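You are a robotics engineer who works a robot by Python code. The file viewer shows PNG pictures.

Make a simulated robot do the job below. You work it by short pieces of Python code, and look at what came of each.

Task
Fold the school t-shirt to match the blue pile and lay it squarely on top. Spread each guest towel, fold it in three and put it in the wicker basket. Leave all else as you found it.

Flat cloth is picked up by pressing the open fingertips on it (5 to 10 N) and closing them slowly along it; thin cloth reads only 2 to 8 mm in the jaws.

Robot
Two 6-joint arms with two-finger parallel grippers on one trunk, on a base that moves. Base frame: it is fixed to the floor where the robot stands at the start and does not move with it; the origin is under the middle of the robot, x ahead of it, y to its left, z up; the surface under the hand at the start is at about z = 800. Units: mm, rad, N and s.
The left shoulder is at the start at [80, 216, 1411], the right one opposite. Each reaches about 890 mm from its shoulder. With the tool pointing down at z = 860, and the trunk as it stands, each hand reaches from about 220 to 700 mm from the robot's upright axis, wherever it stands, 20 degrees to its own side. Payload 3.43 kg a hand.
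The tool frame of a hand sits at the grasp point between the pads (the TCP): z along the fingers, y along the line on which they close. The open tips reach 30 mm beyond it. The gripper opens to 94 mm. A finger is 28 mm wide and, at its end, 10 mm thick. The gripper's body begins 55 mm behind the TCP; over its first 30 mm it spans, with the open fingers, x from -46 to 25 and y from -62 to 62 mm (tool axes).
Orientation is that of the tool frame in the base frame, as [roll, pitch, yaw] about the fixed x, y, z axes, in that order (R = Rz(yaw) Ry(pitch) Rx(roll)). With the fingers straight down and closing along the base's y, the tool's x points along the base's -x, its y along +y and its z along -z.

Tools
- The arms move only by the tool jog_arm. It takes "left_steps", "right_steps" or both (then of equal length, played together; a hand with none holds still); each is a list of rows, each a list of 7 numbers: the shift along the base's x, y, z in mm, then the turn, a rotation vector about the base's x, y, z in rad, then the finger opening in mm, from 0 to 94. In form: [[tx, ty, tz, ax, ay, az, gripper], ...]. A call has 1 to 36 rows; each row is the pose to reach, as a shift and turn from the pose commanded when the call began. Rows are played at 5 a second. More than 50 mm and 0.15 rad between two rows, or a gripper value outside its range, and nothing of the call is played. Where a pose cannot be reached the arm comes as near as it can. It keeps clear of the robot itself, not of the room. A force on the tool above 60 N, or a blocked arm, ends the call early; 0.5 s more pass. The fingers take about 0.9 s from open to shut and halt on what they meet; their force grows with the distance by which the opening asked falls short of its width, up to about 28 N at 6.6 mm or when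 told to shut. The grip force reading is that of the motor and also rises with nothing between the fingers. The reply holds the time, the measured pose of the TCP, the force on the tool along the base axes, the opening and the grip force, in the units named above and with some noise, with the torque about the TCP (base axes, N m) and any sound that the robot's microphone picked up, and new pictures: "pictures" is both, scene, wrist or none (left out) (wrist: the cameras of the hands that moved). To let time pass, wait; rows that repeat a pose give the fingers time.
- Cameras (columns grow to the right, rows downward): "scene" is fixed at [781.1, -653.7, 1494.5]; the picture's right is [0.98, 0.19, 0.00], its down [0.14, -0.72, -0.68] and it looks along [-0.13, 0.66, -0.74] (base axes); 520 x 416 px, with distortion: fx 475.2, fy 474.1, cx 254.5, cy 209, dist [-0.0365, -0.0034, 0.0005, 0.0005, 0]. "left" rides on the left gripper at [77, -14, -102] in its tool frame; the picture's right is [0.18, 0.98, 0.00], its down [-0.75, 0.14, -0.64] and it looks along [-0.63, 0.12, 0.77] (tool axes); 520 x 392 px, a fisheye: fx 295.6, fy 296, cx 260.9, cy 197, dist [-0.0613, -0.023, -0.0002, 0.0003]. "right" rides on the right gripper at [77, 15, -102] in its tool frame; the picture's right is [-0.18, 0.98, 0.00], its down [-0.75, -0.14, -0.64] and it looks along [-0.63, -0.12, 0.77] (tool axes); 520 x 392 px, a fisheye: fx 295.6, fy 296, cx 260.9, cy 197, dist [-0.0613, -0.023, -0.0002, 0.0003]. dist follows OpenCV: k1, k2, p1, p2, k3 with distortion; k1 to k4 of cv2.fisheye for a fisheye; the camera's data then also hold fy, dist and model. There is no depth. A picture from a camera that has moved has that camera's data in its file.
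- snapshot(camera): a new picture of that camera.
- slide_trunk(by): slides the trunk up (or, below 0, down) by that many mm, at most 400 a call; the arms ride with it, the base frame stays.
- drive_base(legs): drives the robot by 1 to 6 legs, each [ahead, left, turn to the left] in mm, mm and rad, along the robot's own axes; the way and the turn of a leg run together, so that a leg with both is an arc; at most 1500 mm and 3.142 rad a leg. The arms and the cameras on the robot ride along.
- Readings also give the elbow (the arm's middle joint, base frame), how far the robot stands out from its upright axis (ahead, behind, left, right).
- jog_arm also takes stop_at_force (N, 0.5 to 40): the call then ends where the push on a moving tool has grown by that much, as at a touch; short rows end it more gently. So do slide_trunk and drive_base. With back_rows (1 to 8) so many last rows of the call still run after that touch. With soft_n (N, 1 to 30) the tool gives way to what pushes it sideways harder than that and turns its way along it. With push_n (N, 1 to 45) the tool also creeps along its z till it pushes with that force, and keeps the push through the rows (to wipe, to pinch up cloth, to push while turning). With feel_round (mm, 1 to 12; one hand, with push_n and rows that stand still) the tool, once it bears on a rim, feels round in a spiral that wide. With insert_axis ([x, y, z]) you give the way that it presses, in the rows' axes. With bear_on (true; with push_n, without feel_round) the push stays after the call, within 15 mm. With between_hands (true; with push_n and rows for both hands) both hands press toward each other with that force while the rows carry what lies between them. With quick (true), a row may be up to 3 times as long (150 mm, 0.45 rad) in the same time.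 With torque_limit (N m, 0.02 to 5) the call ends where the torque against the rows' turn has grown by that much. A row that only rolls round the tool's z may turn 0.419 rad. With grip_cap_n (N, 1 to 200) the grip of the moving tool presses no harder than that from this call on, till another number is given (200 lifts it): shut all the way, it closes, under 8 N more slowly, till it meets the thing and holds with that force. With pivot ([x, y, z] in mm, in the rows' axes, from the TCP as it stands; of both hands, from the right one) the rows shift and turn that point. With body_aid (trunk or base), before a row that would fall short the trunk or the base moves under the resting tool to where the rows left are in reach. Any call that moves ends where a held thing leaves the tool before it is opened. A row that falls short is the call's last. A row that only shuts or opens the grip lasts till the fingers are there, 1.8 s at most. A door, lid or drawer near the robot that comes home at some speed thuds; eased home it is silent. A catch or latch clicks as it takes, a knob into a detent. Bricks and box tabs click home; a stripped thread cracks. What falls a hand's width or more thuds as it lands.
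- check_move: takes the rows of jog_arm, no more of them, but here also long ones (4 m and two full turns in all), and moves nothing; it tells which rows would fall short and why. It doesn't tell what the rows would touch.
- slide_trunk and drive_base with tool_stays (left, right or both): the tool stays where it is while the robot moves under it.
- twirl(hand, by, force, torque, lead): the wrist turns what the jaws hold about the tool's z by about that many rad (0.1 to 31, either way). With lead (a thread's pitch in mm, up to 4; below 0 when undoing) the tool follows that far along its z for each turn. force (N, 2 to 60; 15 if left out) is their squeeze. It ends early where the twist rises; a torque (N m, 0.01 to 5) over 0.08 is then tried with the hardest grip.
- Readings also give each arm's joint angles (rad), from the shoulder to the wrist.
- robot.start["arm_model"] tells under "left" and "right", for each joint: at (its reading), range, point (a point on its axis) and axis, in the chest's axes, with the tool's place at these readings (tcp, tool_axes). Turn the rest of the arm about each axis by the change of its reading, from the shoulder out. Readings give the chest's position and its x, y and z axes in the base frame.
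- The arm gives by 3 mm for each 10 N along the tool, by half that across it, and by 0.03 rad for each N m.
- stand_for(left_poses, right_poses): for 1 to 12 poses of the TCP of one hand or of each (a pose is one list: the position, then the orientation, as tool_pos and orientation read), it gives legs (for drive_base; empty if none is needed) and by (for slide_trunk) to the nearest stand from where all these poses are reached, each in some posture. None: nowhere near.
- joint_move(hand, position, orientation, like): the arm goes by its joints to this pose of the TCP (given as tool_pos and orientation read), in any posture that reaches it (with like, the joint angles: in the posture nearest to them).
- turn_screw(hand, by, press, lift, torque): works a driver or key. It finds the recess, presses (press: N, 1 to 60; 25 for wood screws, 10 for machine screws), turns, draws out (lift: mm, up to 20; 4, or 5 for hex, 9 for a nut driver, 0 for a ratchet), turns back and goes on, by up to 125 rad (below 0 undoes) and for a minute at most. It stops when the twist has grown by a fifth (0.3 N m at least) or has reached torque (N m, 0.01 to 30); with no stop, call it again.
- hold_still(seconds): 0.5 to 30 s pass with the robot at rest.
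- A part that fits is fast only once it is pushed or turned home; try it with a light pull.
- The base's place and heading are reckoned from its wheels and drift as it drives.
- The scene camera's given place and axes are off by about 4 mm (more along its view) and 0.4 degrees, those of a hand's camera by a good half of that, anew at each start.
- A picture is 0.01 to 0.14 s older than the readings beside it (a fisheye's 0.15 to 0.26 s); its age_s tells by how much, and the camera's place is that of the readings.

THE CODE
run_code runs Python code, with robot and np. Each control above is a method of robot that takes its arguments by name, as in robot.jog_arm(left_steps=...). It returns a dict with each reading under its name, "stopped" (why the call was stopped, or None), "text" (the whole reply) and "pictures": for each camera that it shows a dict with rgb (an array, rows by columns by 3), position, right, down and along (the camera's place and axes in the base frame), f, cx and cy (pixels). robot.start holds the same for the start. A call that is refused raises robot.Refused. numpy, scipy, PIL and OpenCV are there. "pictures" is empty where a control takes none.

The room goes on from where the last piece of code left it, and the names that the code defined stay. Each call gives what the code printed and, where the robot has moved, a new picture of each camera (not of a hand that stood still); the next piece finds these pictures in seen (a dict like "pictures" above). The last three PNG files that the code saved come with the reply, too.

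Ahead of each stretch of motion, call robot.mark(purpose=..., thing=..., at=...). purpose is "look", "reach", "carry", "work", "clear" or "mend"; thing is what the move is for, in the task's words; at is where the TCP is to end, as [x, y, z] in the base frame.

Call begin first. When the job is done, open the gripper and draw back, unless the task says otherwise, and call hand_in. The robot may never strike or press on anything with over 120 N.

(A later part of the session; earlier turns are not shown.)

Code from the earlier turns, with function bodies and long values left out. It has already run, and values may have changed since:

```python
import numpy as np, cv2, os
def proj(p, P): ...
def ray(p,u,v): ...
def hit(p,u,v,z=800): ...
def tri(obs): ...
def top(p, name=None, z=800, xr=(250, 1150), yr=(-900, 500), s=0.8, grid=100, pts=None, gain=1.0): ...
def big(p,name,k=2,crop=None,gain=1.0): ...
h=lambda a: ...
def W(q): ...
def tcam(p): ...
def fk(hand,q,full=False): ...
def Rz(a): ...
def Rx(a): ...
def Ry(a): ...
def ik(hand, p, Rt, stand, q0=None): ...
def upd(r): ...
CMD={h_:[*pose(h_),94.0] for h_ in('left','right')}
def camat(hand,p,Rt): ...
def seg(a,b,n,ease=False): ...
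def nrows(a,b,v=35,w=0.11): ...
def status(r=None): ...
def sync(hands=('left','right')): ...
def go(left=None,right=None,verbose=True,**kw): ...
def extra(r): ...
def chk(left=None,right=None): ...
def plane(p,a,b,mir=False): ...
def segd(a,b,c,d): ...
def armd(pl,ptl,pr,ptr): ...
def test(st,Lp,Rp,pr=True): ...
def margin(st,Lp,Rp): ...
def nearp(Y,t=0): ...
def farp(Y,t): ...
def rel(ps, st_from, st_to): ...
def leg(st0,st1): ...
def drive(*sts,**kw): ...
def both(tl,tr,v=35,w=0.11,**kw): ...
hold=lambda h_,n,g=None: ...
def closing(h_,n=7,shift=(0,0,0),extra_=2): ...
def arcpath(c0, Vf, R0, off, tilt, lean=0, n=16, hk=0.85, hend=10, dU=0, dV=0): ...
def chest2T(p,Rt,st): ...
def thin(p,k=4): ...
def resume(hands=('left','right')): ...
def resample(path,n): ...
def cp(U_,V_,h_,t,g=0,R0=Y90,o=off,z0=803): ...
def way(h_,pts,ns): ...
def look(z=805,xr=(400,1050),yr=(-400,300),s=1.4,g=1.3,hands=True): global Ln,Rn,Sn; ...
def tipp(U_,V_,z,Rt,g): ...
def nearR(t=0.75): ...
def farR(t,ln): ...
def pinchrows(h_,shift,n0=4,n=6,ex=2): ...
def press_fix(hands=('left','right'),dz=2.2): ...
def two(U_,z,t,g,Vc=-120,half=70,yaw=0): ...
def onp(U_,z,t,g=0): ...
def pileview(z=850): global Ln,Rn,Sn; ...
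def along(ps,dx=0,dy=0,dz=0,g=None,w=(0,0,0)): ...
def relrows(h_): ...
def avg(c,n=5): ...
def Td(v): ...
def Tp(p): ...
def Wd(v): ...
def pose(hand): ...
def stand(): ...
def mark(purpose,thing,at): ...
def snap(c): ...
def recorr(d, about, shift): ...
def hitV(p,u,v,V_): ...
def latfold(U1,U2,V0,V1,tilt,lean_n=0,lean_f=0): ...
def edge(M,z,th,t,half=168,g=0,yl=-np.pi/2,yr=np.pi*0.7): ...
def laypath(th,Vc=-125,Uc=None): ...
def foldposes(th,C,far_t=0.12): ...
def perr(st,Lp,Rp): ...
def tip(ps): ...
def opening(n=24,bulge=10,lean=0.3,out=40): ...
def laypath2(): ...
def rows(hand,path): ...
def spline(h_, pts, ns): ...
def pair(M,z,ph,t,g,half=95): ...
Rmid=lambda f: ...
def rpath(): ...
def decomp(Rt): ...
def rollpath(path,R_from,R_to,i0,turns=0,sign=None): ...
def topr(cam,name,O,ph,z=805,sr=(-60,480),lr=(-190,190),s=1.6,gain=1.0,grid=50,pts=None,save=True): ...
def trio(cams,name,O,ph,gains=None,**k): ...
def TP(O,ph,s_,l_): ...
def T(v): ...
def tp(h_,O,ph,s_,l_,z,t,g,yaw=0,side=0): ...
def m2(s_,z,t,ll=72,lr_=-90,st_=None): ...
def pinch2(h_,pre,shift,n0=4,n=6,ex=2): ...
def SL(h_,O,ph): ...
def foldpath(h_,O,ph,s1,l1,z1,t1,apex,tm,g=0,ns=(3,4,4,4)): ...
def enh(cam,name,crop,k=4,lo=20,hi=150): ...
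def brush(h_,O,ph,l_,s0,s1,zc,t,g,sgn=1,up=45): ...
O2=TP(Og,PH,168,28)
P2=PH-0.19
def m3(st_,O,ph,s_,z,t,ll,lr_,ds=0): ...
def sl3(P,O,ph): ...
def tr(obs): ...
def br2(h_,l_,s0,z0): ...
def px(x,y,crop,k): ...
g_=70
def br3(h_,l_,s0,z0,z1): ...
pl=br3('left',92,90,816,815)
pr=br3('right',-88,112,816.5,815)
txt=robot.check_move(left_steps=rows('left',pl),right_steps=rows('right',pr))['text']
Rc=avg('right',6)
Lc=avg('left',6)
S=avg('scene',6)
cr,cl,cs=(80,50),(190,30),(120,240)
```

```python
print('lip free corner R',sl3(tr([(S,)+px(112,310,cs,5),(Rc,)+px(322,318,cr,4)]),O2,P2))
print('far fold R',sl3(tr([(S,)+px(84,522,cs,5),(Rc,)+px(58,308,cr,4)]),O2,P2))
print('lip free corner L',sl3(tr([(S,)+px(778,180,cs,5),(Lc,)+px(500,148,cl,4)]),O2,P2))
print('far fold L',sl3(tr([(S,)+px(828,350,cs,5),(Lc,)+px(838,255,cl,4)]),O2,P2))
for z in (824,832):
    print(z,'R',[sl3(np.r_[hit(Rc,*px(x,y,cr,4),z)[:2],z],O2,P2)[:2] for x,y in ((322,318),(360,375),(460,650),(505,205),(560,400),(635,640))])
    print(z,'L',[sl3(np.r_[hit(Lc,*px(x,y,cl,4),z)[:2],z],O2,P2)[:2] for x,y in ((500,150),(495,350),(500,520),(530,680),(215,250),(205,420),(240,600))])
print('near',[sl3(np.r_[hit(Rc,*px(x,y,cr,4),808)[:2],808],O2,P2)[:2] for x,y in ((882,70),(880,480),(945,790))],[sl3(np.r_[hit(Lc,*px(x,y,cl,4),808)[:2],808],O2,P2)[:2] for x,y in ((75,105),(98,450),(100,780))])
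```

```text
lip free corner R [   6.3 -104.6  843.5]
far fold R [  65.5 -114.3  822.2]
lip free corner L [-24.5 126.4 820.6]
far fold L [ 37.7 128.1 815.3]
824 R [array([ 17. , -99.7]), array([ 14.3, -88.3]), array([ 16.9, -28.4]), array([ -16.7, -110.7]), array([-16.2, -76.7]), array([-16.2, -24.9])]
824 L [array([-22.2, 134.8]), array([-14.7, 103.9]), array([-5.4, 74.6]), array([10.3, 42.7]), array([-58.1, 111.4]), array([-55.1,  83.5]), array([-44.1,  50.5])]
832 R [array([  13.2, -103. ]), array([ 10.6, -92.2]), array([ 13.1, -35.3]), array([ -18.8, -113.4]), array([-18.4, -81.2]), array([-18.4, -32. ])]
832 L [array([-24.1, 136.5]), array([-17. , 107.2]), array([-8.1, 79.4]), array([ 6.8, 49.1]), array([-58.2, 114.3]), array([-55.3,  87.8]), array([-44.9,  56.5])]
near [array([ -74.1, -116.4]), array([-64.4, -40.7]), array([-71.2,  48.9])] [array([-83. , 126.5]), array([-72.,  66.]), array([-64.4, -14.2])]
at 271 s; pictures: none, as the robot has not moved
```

```python
def unroll_rows(h_,O,ph,sc,l_,z,g0,g1,sgn,n0=4,n=10,dh=2.5):
    # sgn=+1: the finger on the +s side stays still
    out=[]
    for i in range(n0+n+2):
        u=np.clip((i+1-n0)/n,0,1); g=g0+(g1-g0)*u
        t=-sgn*min(0.11,dh*(1-0.7*u)/(g+10))
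        out.append(tp(h_,O,ph,sc-sgn*(g-g0)/2,l_,z,t,g))
    return out
scL,scR=-9,14
Wl=[tp('left',O2,P2,scL-5,92,856,-0.08,14),tp('left',O2,P2,scL,92,846,-0.11,12),tp('left',O2,P2,scL,92,819,-0.11,12)]
Wr=[tp('right',O2,P2,scR-8,-84,858,-0.08,14),tp('right',O2,P2,scR,-84,850,-0.11,12),tp('right',O2,P2,scR,-84,819,-0.11,12)]
pl=spline('left',Wl,[4,2,4]); pr=spline('right',Wr,[4,2,4])
txt=robot.check_move(left_steps=rows('left',pl),right_steps=rows('right',pr))['text']; print(txt)
if txt.startswith('every'):
    mark('mend','green guest towel: draw the curled end of the top flap out',pr[-1][0])
    r=go(pl,pr)
    Lc=avg('left',2); Rc=avg('right',2); big(Lc,'l.png',1.6,gain=1.6); big(Rc,'r.png',1.6,gain=1.2)
```

```text
every row is in reach
t=274.4 stop=None stand=[ 189.13   29.07   -0.43 1355.9 ]
 left: p=[742.3 -22.2 849.5] z=[-0.06  0.09 -0.99] y=[ 0.58 -0.81 -0.11] F=[ 0.9 -1.1  1.9] w=11.1 gf=0.2 q=[-0.1   0.31  0.    1.47 -0.05 -1.88 -2.01]
 right: p=[ 612.5 -143.6  850. ] z=[-0.06  0.09 -0.99] y=[-0.58  0.81  0.11] F=[-0.2 -0.2  0.7] w=11.5 gf=0.0 q=[-0.51  0.28  0.    1.52  0.1  -1.85 -0.51]
  >> left joints allow a turn about the tool's z of: [0.873, -4.887]
  >> right joints allow a turn about the tool's z of: [3.491, -2.443]
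at 274 s; pictures: scene, right, left, l.png, r.png
```

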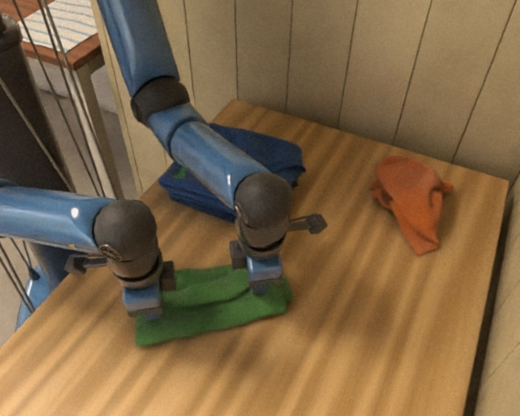

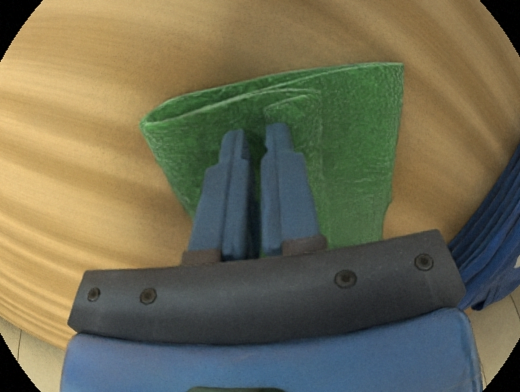

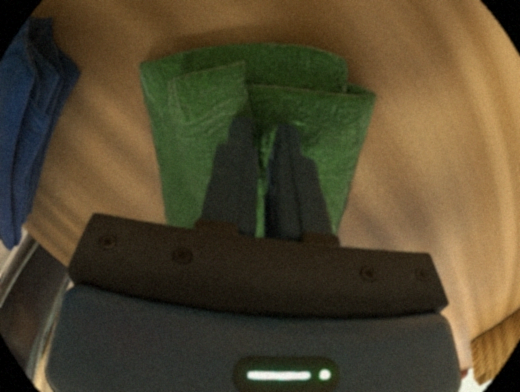

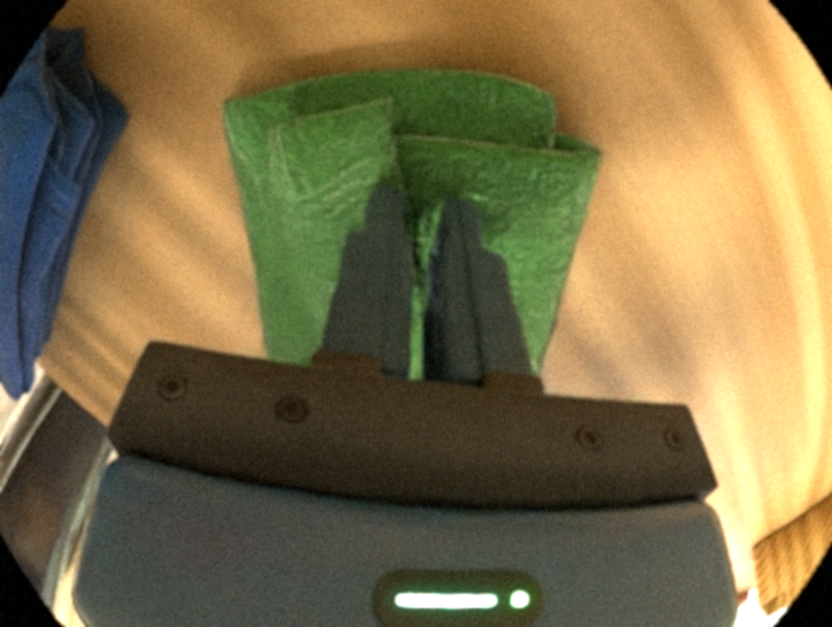

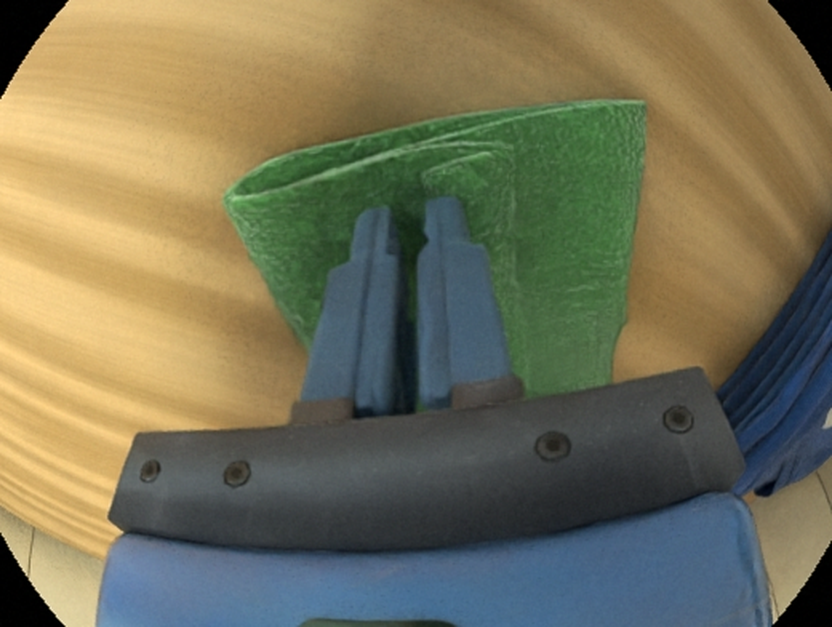

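```python
pl=unroll_rows('left',O2,P2,scL,92,819,12,94,+1,n0=3); pr=unroll_rows('right',O2,P2,scR,-84,819,12,86,+1,n0=3)
r=go(pl,pr,push_n=5); press_fix()
Lc=avg('left',2); Rc=avg('right',2); big(Lc,'l.png',1.6,gain=1.6); big(Rc,'r.png',1.6,gain=1.2)
S=avg('scene',3); big(S,'s.png',4,crop=(100,220,330,370),gain=1.4)
```

```text
t=277.5 stop=None stand=[ 189.13   29.07   -0.43 1356.  ]
 left: p=[716.6  13.7 843.6] z=[-0.01  0.   -1.  ] y=[ 0.58 -0.81 -0.01] F=[ 0.  -1.9  5.5] w=93.8 gf=0.0 q=[-0.03  0.15  0.    1.68  0.   -1.84 -2.07]
 right: p=[ 588.4 -110.6  844.3] z=[-0.01  0.01 -1.  ] y=[-0.58  0.82  0.01] F=[ 0.8 -1.1  3.9] w=85.3 gf=0.1 q=[-0.64  0.2   0.    1.61  0.01 -1.82 -0.4 ]
  >> left joints allow a turn about the tool's z of: [0.873, -5.061]
  >> right joints allow a turn about the tool's z of: [3.316, -2.443]
at 278 s; pictures: scene, right, left, l.png, r.png, s.png
```

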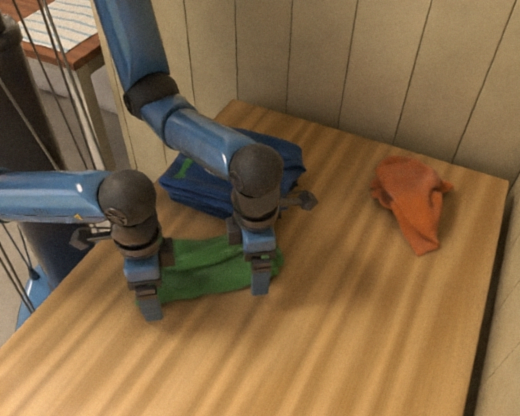

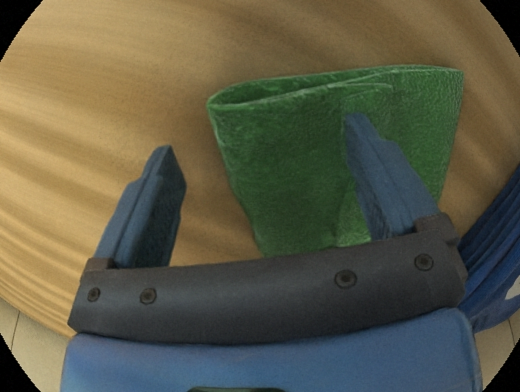

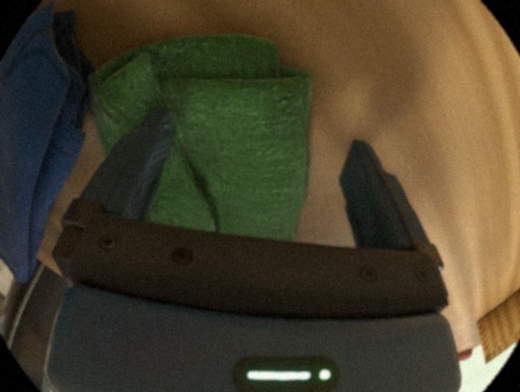

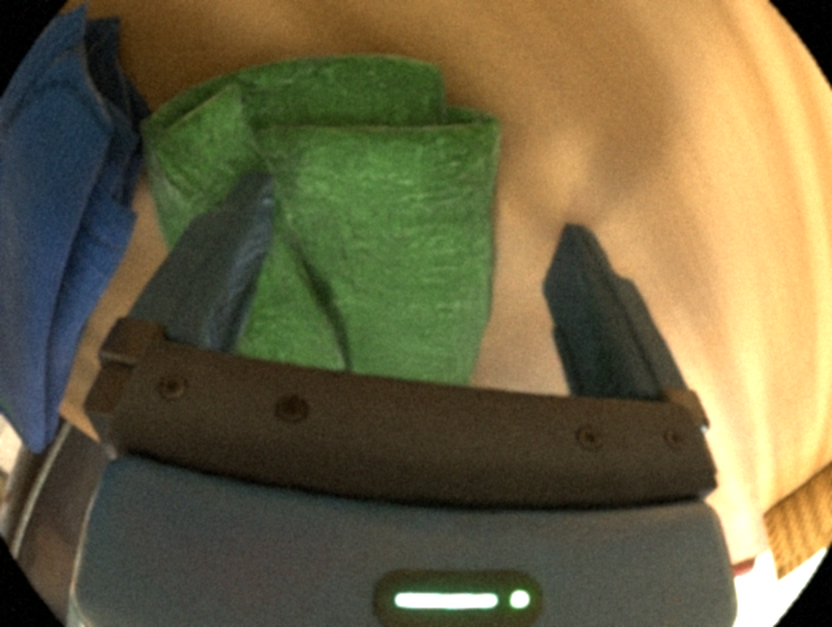

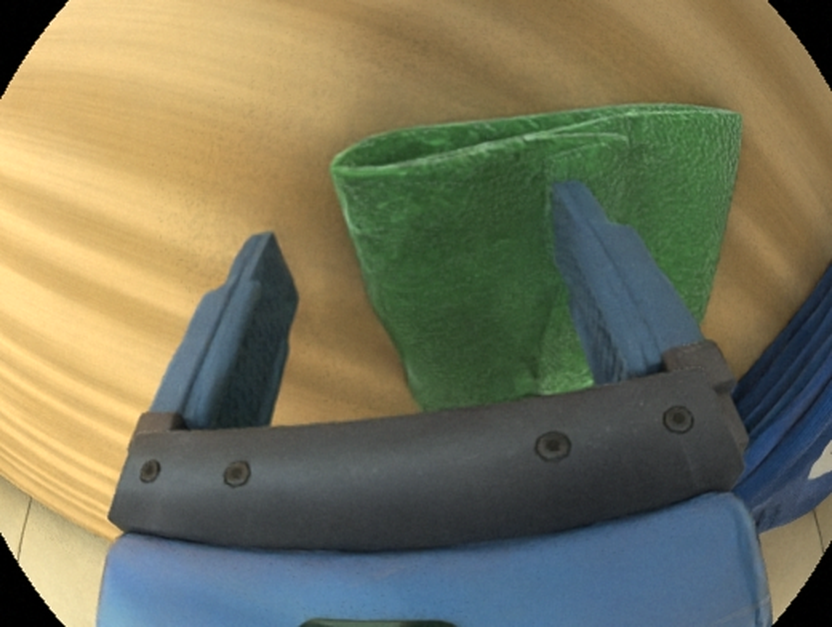

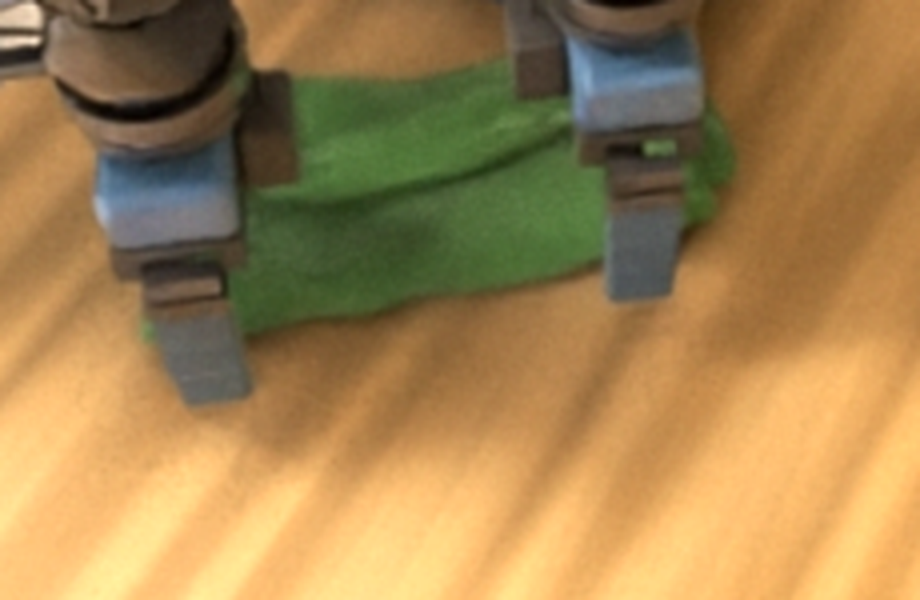

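```python
trio([Lc,S,Rc],'t.png',O2,P2,gains=[1.7,1.5,1.3],s=1.8,sr=(-200,60),lr=(-160,170),z=810,grid=25)
print(SL('left',O2,P2),SL('right',O2,P2))
```

```text
[-50.33424366  91.6616551  811.40144631] [-23.94416113 -84.86097799 812.10303899]
at 278 s; pictures: t.png
```

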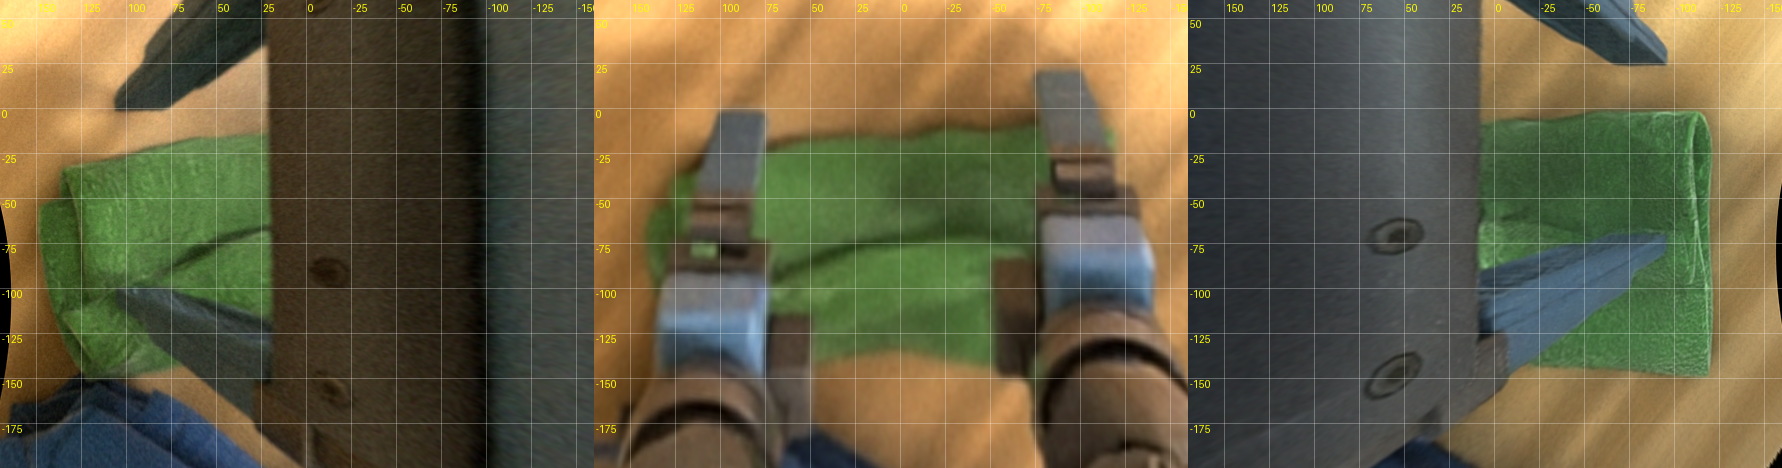

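```python
O3=TP(O2,P2,-13,5); P3=P2+0.11
def astride(h_,l_):
    cur=SL(h_,O3,P3)
    return spline(h_,[tp(h_,O3,P3,cur[0]+3,cur[1],836,-0.02,CMD[h_][2]-4),tp(h_,O3,P3,-18,l_,838,-0.12,54),tp(h_,O3,P3,-18,l_,815,-0.14,52)],[2,4,3])
pl=astride('left',75); pr=astride('right',-75)
txt=robot.check_move(left_steps=rows('left',pl),right_steps=rows('right',pr))['text']; print(txt)
if txt.startswith('every'):
    mark('reach','green guest towel: far fold of the packet',pr[-1][0])
    r=go(pl,pr)
    Lc=avg('left',2); Rc=avg('right',2); big(Lc,'l.png',1.6,gain=1.6); big(Rc,'r.png',1.6,gain=1.2)
```

```text
every row is in reach
t=279.8 stop=None stand=[ 189.13   29.07   -0.43 1355.9 ]
 left: p=[713.6  -6.2 844.8] z=[-0.09  0.1  -0.99] y=[ 0.66 -0.74 -0.13] F=[ 0.6 -2.3  1.4] w=53.5 gf=0.1 q=[-0.1   0.23  0.    1.57 -0.04 -1.92 -1.9 ]
 right: p=[ 602.6 -107.1  845.1] z=[-0.09  0.1  -0.99] y=[-0.66  0.74  0.14] F=[-1.4  0.8  1.1] w=53.7 gf=0.1 q=[-0.59  0.28  0.    1.51  0.12 -1.85 -0.54]
  >> left joints allow a turn about the tool's z of: [1.047, -4.887]
  >> right joints allow a turn about the tool's z of: [3.491, -2.443]
at 280 s; pictures: scene, right, left, l.png, r.png
```

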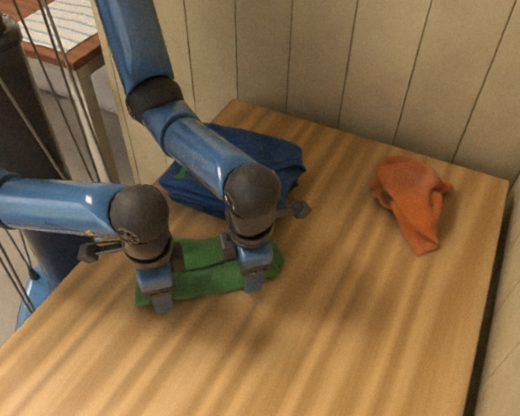

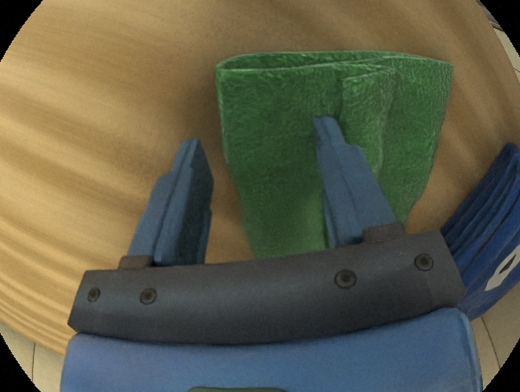

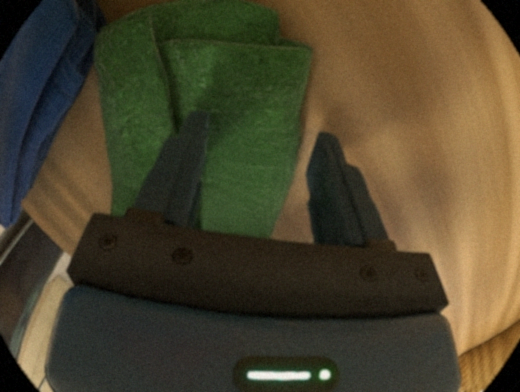

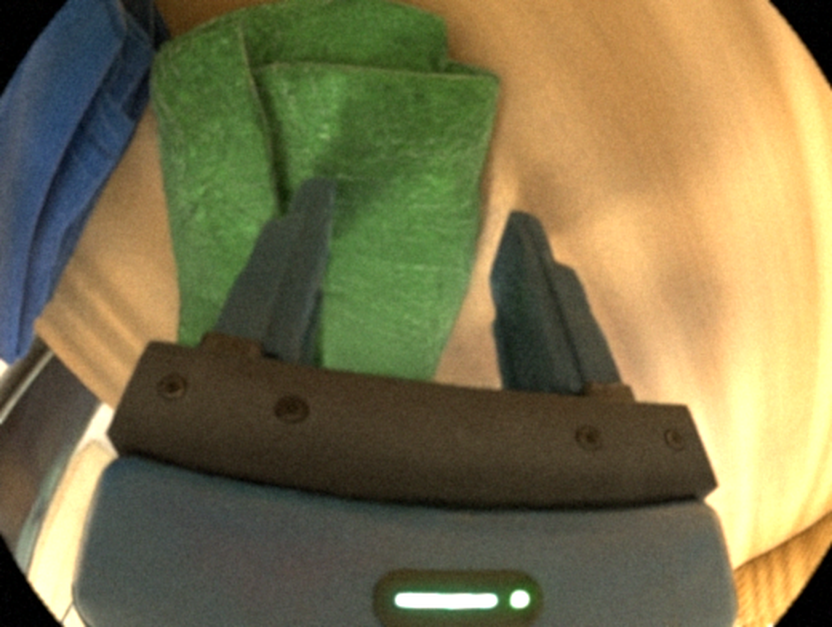

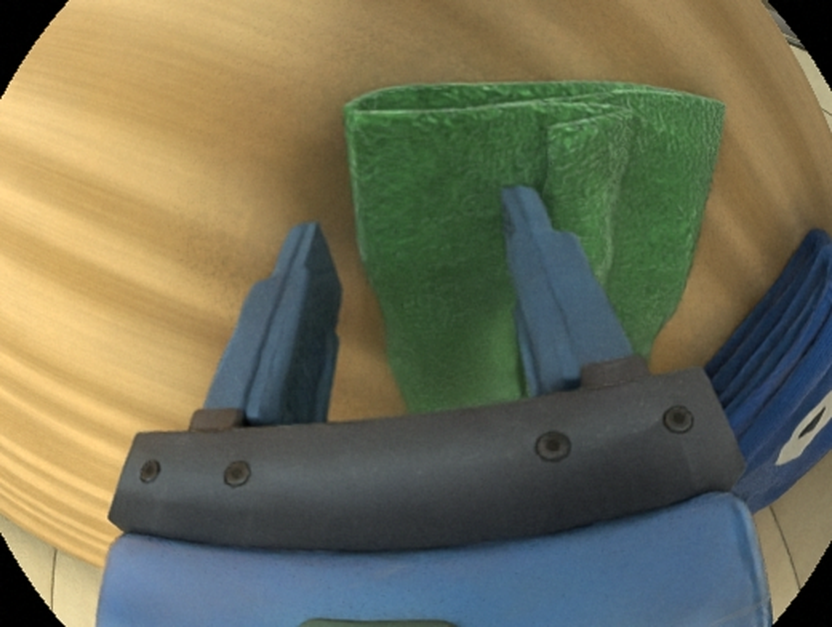

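```python
a3=np.array([np.cos(P3),np.sin(P3),0.])
mark('reach','green guest towel: grip the far fold',CMD['right'][0]-a3*20)
r=go(pinch2('left',[0,0,0],-a3*22,n0=4,n=7),pinch2('right',[0,0,0],-a3*22,n0=4,n=7),push_n=6); press_fix()
print(SL('left',O3,P3),SL('right',O3,P3))
Lc=avg('left',2); Rc=avg('right',2); big(Lc,'l.png',1.6,gain=1.6); big(Rc,'r.png',1.6,gain=1.2)
```

```text
t=282.6 stop=None stand=[ 189.13   29.07   -0.43 1356.1 ]
 left: p=[699.3  10.1 843. ] z=[-0.09  0.1  -0.99] y=[ 0.66 -0.74 -0.13] F=[ 2.9 -3.   7.3] w=7.3 gf=23.8 q=[-0.08  0.18  0.    1.63 -0.05 -1.94 -1.92]
 right: p=[587.4 -89.5 840. ] z=[-0.08  0.1  -0.99] y=[-0.66  0.74  0.13] F=[ 2.3 -1.8  4. ] w=8.2 gf=24.4 q=[-0.63  0.24  0.    1.54  0.12 -1.84 -0.49]
  >> left joints allow a turn about the tool's z of: [1.047, -4.887]
  >> right joints allow a turn about the tool's z of: [3.491, -2.443]
[-40.52166992  75.24876547 811.09146969] [-40.95302317 -74.42118681 808.07547948]
at 283 s; pictures: scene, right, left, l.png, r.png
```

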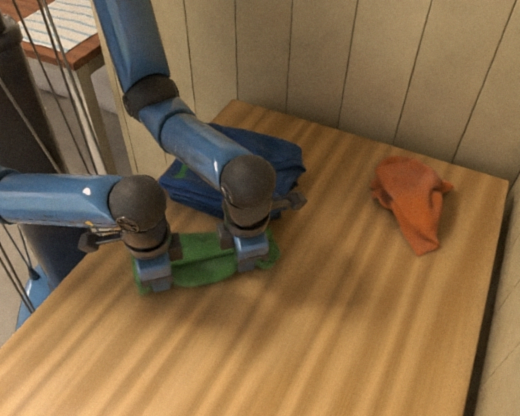

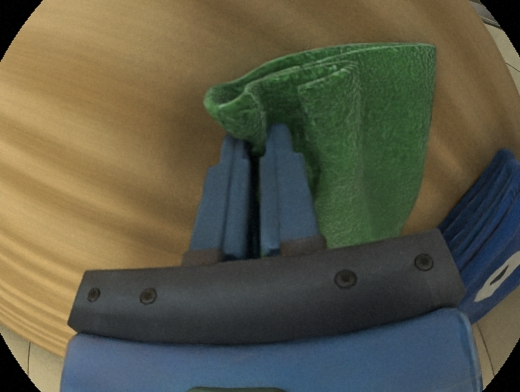

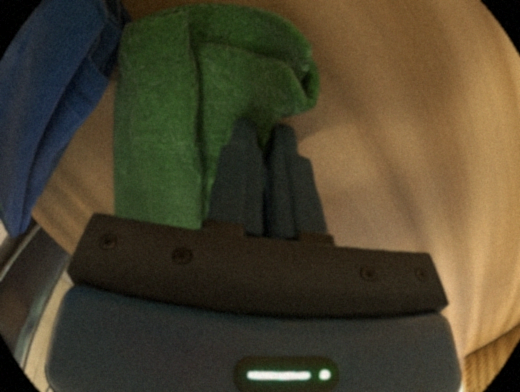

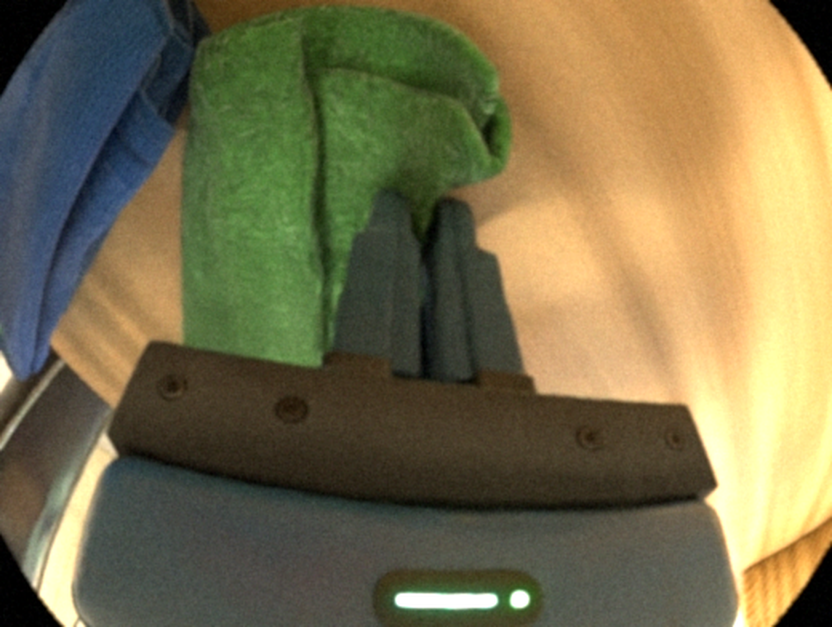

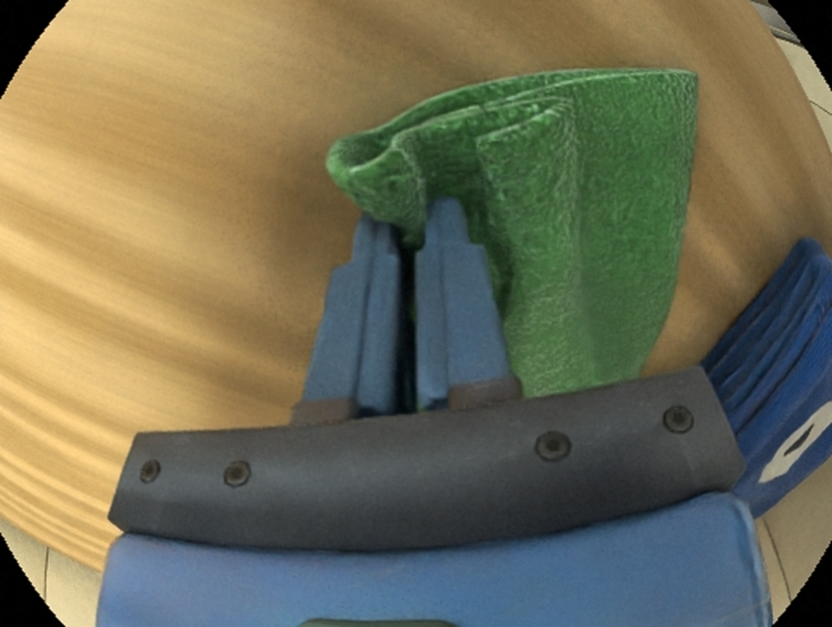

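```python
st0=stand(); hd=st0[2]; OB=np.array(st0[:2])
def lift(h_,l_):
    cur=SL(h_,O3,P3)
    return spline(h_,[tp(h_,O3,P3,cur[0]-5,cur[1],860,0.0,0),tp(h_,O3,P3+0.05,cur[0]+5,cur[1]-10,945,0.3,0),tp(h_,OB,hd,510,l_,1060,0.65,0)],[3,4,8])
pl=lift('left',76); pr=lift('right',-76)
txt=robot.check_move(left_steps=rows('left',pl),right_steps=rows('right',pr))['text']; print(txt)
print([round(np.linalg.norm(tip(a)-tip(b))) for a,b in zip(pl,pr)])
if txt.startswith('every'):
    mark('carry','green guest towel',pr[-1][0])
    r=go(pl,pr)
    Lc=avg('left',2); Rc=avg('right',2); big(Lc,'l.png',1.6,gain=1.3); big(Rc,'r.png',1.6,gain=1.2)
    S=avg('scene',3); big(S,'s.png',2,gain=1.2)
```

```text
right hand would fall short: row 5, 6, 7, 8, 9, 10, 11, 12 (row 5: joint 5 at its end (1 is at the shoulder); short by 10.0 mm and 0.035 rad; another posture of the arm reaches the last pose; with body_aid the robot looks for a place from which the rows are in reach)
[150, 150, 150, 149, 149, 150, 150, 149, 149, 149, 149, 149, 149, 150, 152]
at 283 s; pictures: scene
```

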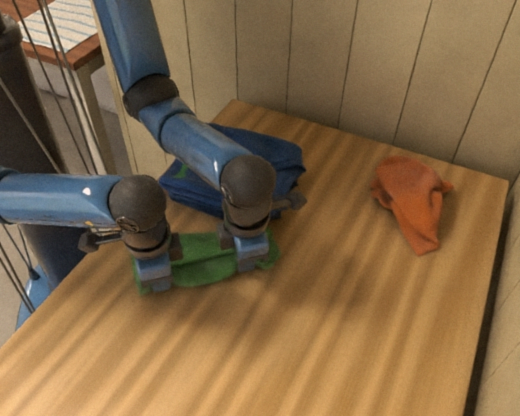

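```python
def lift(h_,l_):
    cur=SL(h_,O3,P3)
    return spline(h_,[tp(h_,O3,P3,cur[0]-3,cur[1],850,0.1,0),tp(h_,O3,P3+0.12,cur[0]+15,cur[1]-18,930,0.5,0),tp(h_,OB,hd,530,l_,1055,0.8,0)],[3,5,8])
pl=lift('left',76); pr=lift('right',-76)
txt=robot.check_move(left_steps=rows('left',pl),right_steps=rows('right',pr))['text']; print(txt)
if txt.startswith('every'):
    mark('carry','green guest towel',pr[-1][0])
    r=go(pl,pr)
    Lc=avg('left',2); Rc=avg('right',2); big(Lc,'l.png',1.6,gain=1.3); big(Rc,'r.png',1.6,gain=1.2)
    S=avg('scene',3); big(S,'s.png',2,gain=1.2)
```

```text
every row is in reach
t=286.4 stop=None stand=[ 189.13   29.07   -0.43 1355.9 ]
 left: p=[ 682.4 -112.4 1074.7] z=[ 0.65 -0.3  -0.7 ] y=[ 0.63 -0.29  0.72] F=[ 2.3 -1.8 -0.3] w=6.1 gf=20.1 q=[-0.46  0.12  0.    2.32 -0.32 -1.69 -1.28]
 right: p=[ 619.8 -251.5 1076.1] z=[ 0.64 -0.3  -0.7 ] y=[-0.64  0.29 -0.71] F=[ 0.3 -0.3 -0.4] w=7.6 gf=22.1 q=[-0.46  0.12  0.    2.32 -0.34 -1.7  -1.28]
  >> left joints allow a turn about the tool's z of: [1.571, -4.189]
  >> right joints allow a turn about the tool's z of: [4.189, -1.571]
at 287 s; pictures: scene, right, left, l.png, r.png, s.png
```

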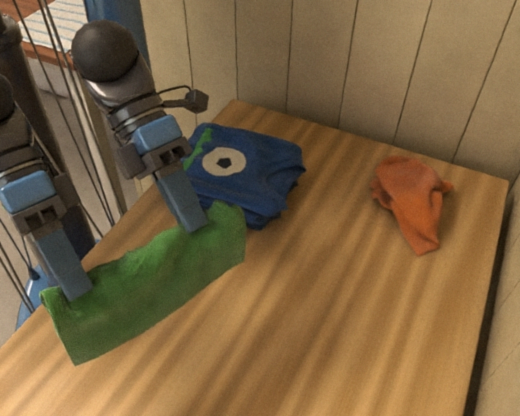

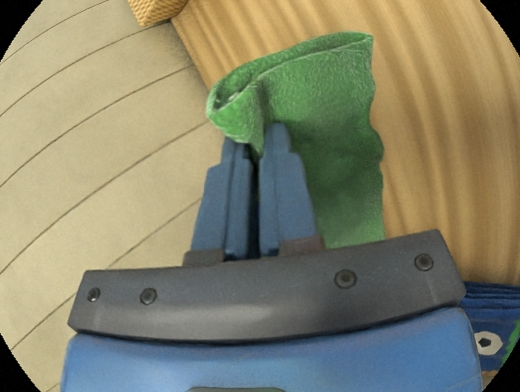

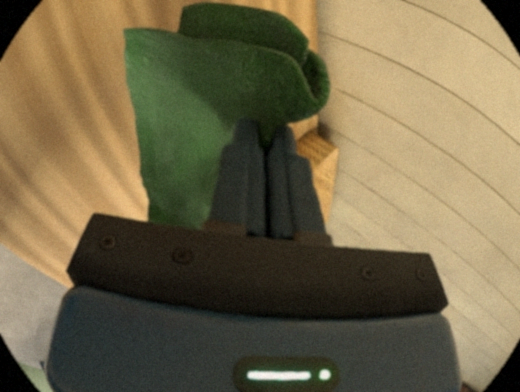

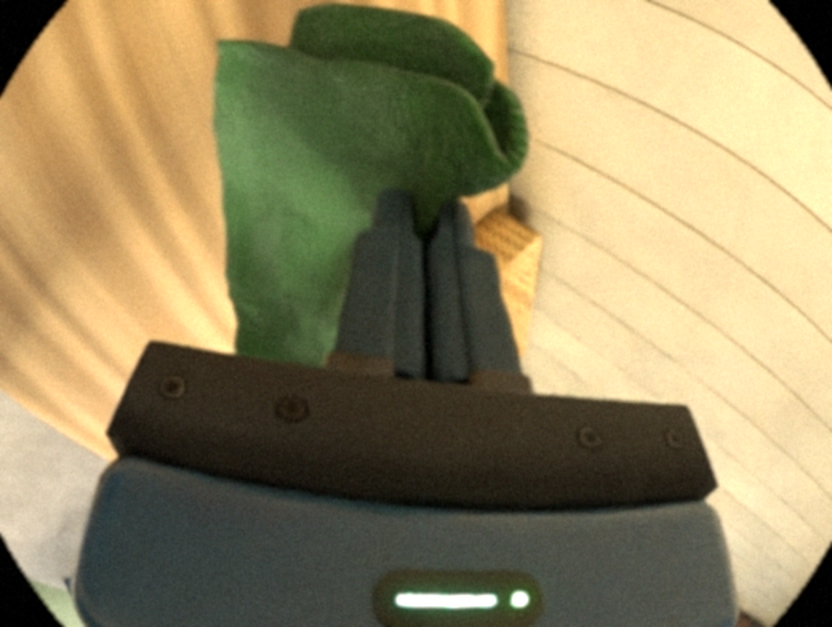

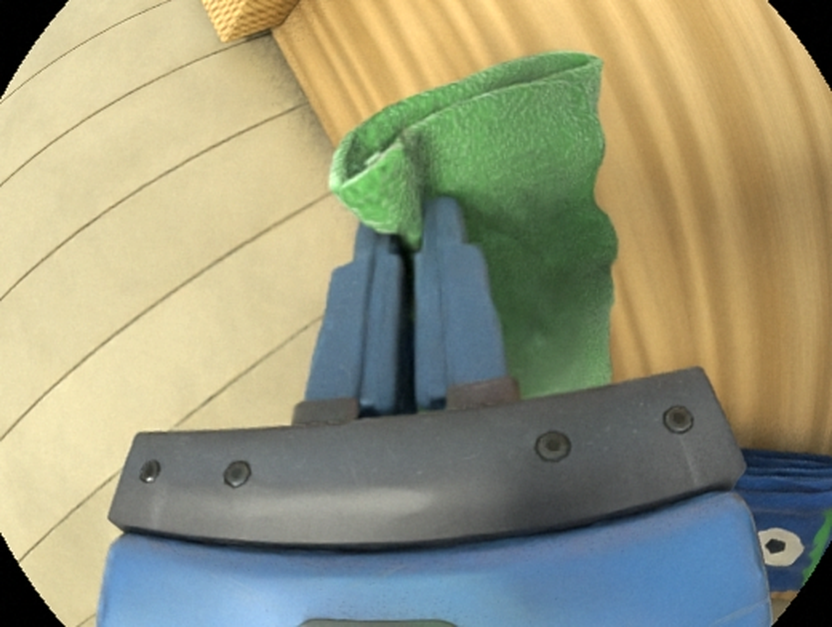

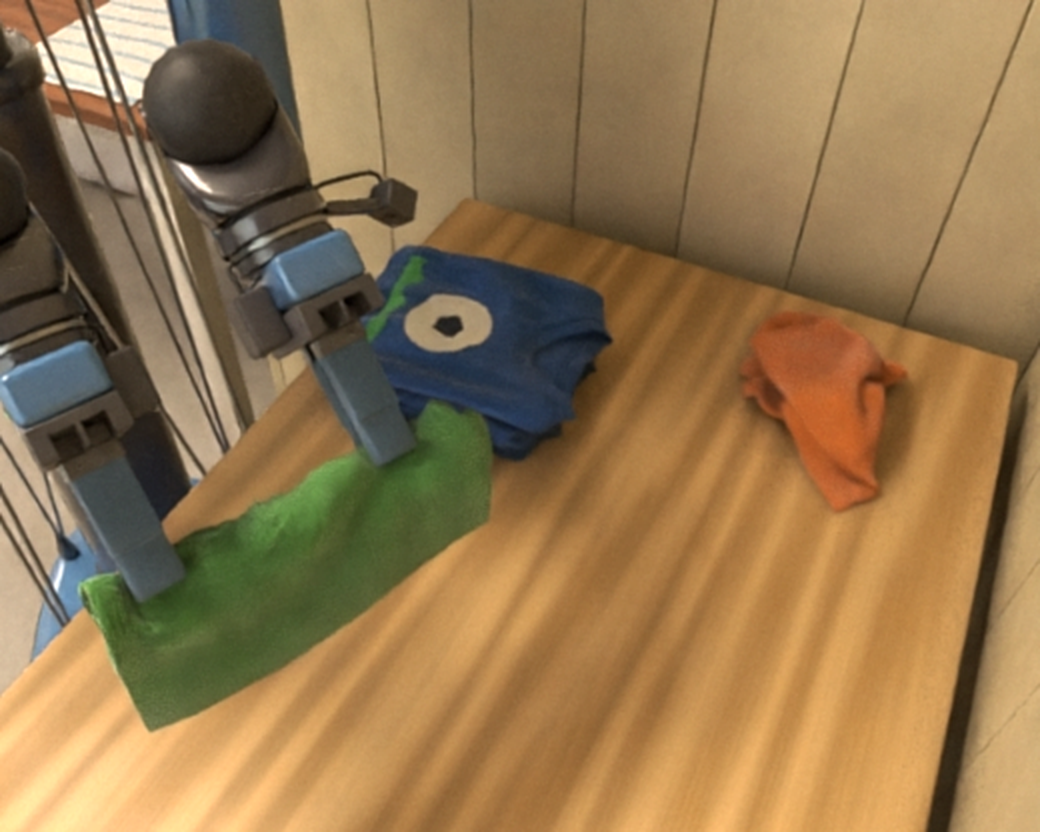

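```python
STB=(178,-735,0.0,1356)
mark('carry','green guest towel',(710,-810,1076))
r=drive(STB)
Lc=avg('left',3); Rc=avg('right',3); big(Lc,'l.png',1.8,gain=1.1); big(Rc,'r.png',1.8,gain=1.1)
trio([Lc,Rc],'t.png',(0,-735),0,gains=[1.1,1.1],s=1.3,sr=(400,1120),lr=(-280,280),z=803,grid=50)
```

```text
t=295.6 stop=stopped in leg 1: the robot was blocked (the scanner: something stands in the base's way); the commanded pose is now the measured one stand=[ 182.   -724.65    0.   1355.9 ]
 left: p=[ 686.9 -650.5 1074.5] z=[ 0.72 -0.   -0.7 ] y=[ 0.7  -0.01  0.72] F=[ 3.4  0.7 -2. ] w=6.1 gf=20.0 q=[-0.46  0.11  0.    2.32 -0.32 -1.68 -1.28]
 right: p=[ 687.6 -802.8 1075.5] z=[ 0.71 -0.01 -0.7 ] y=[-0.7  -0.   -0.71] F=[-1.1 -0.6 -0.7] w=7.3 gf=21.9 q=[-0.47  0.12  0.    2.32 -0.34 -1.7  -1.28]
  >> stops so far: 1
  >> stopped in leg 1: the robot was blocked (the scanner: something stands in the base's way); the commanded pose is now the measured one
at 296 s; pictures: scene, right, left, l.png, r.png, t.png
```

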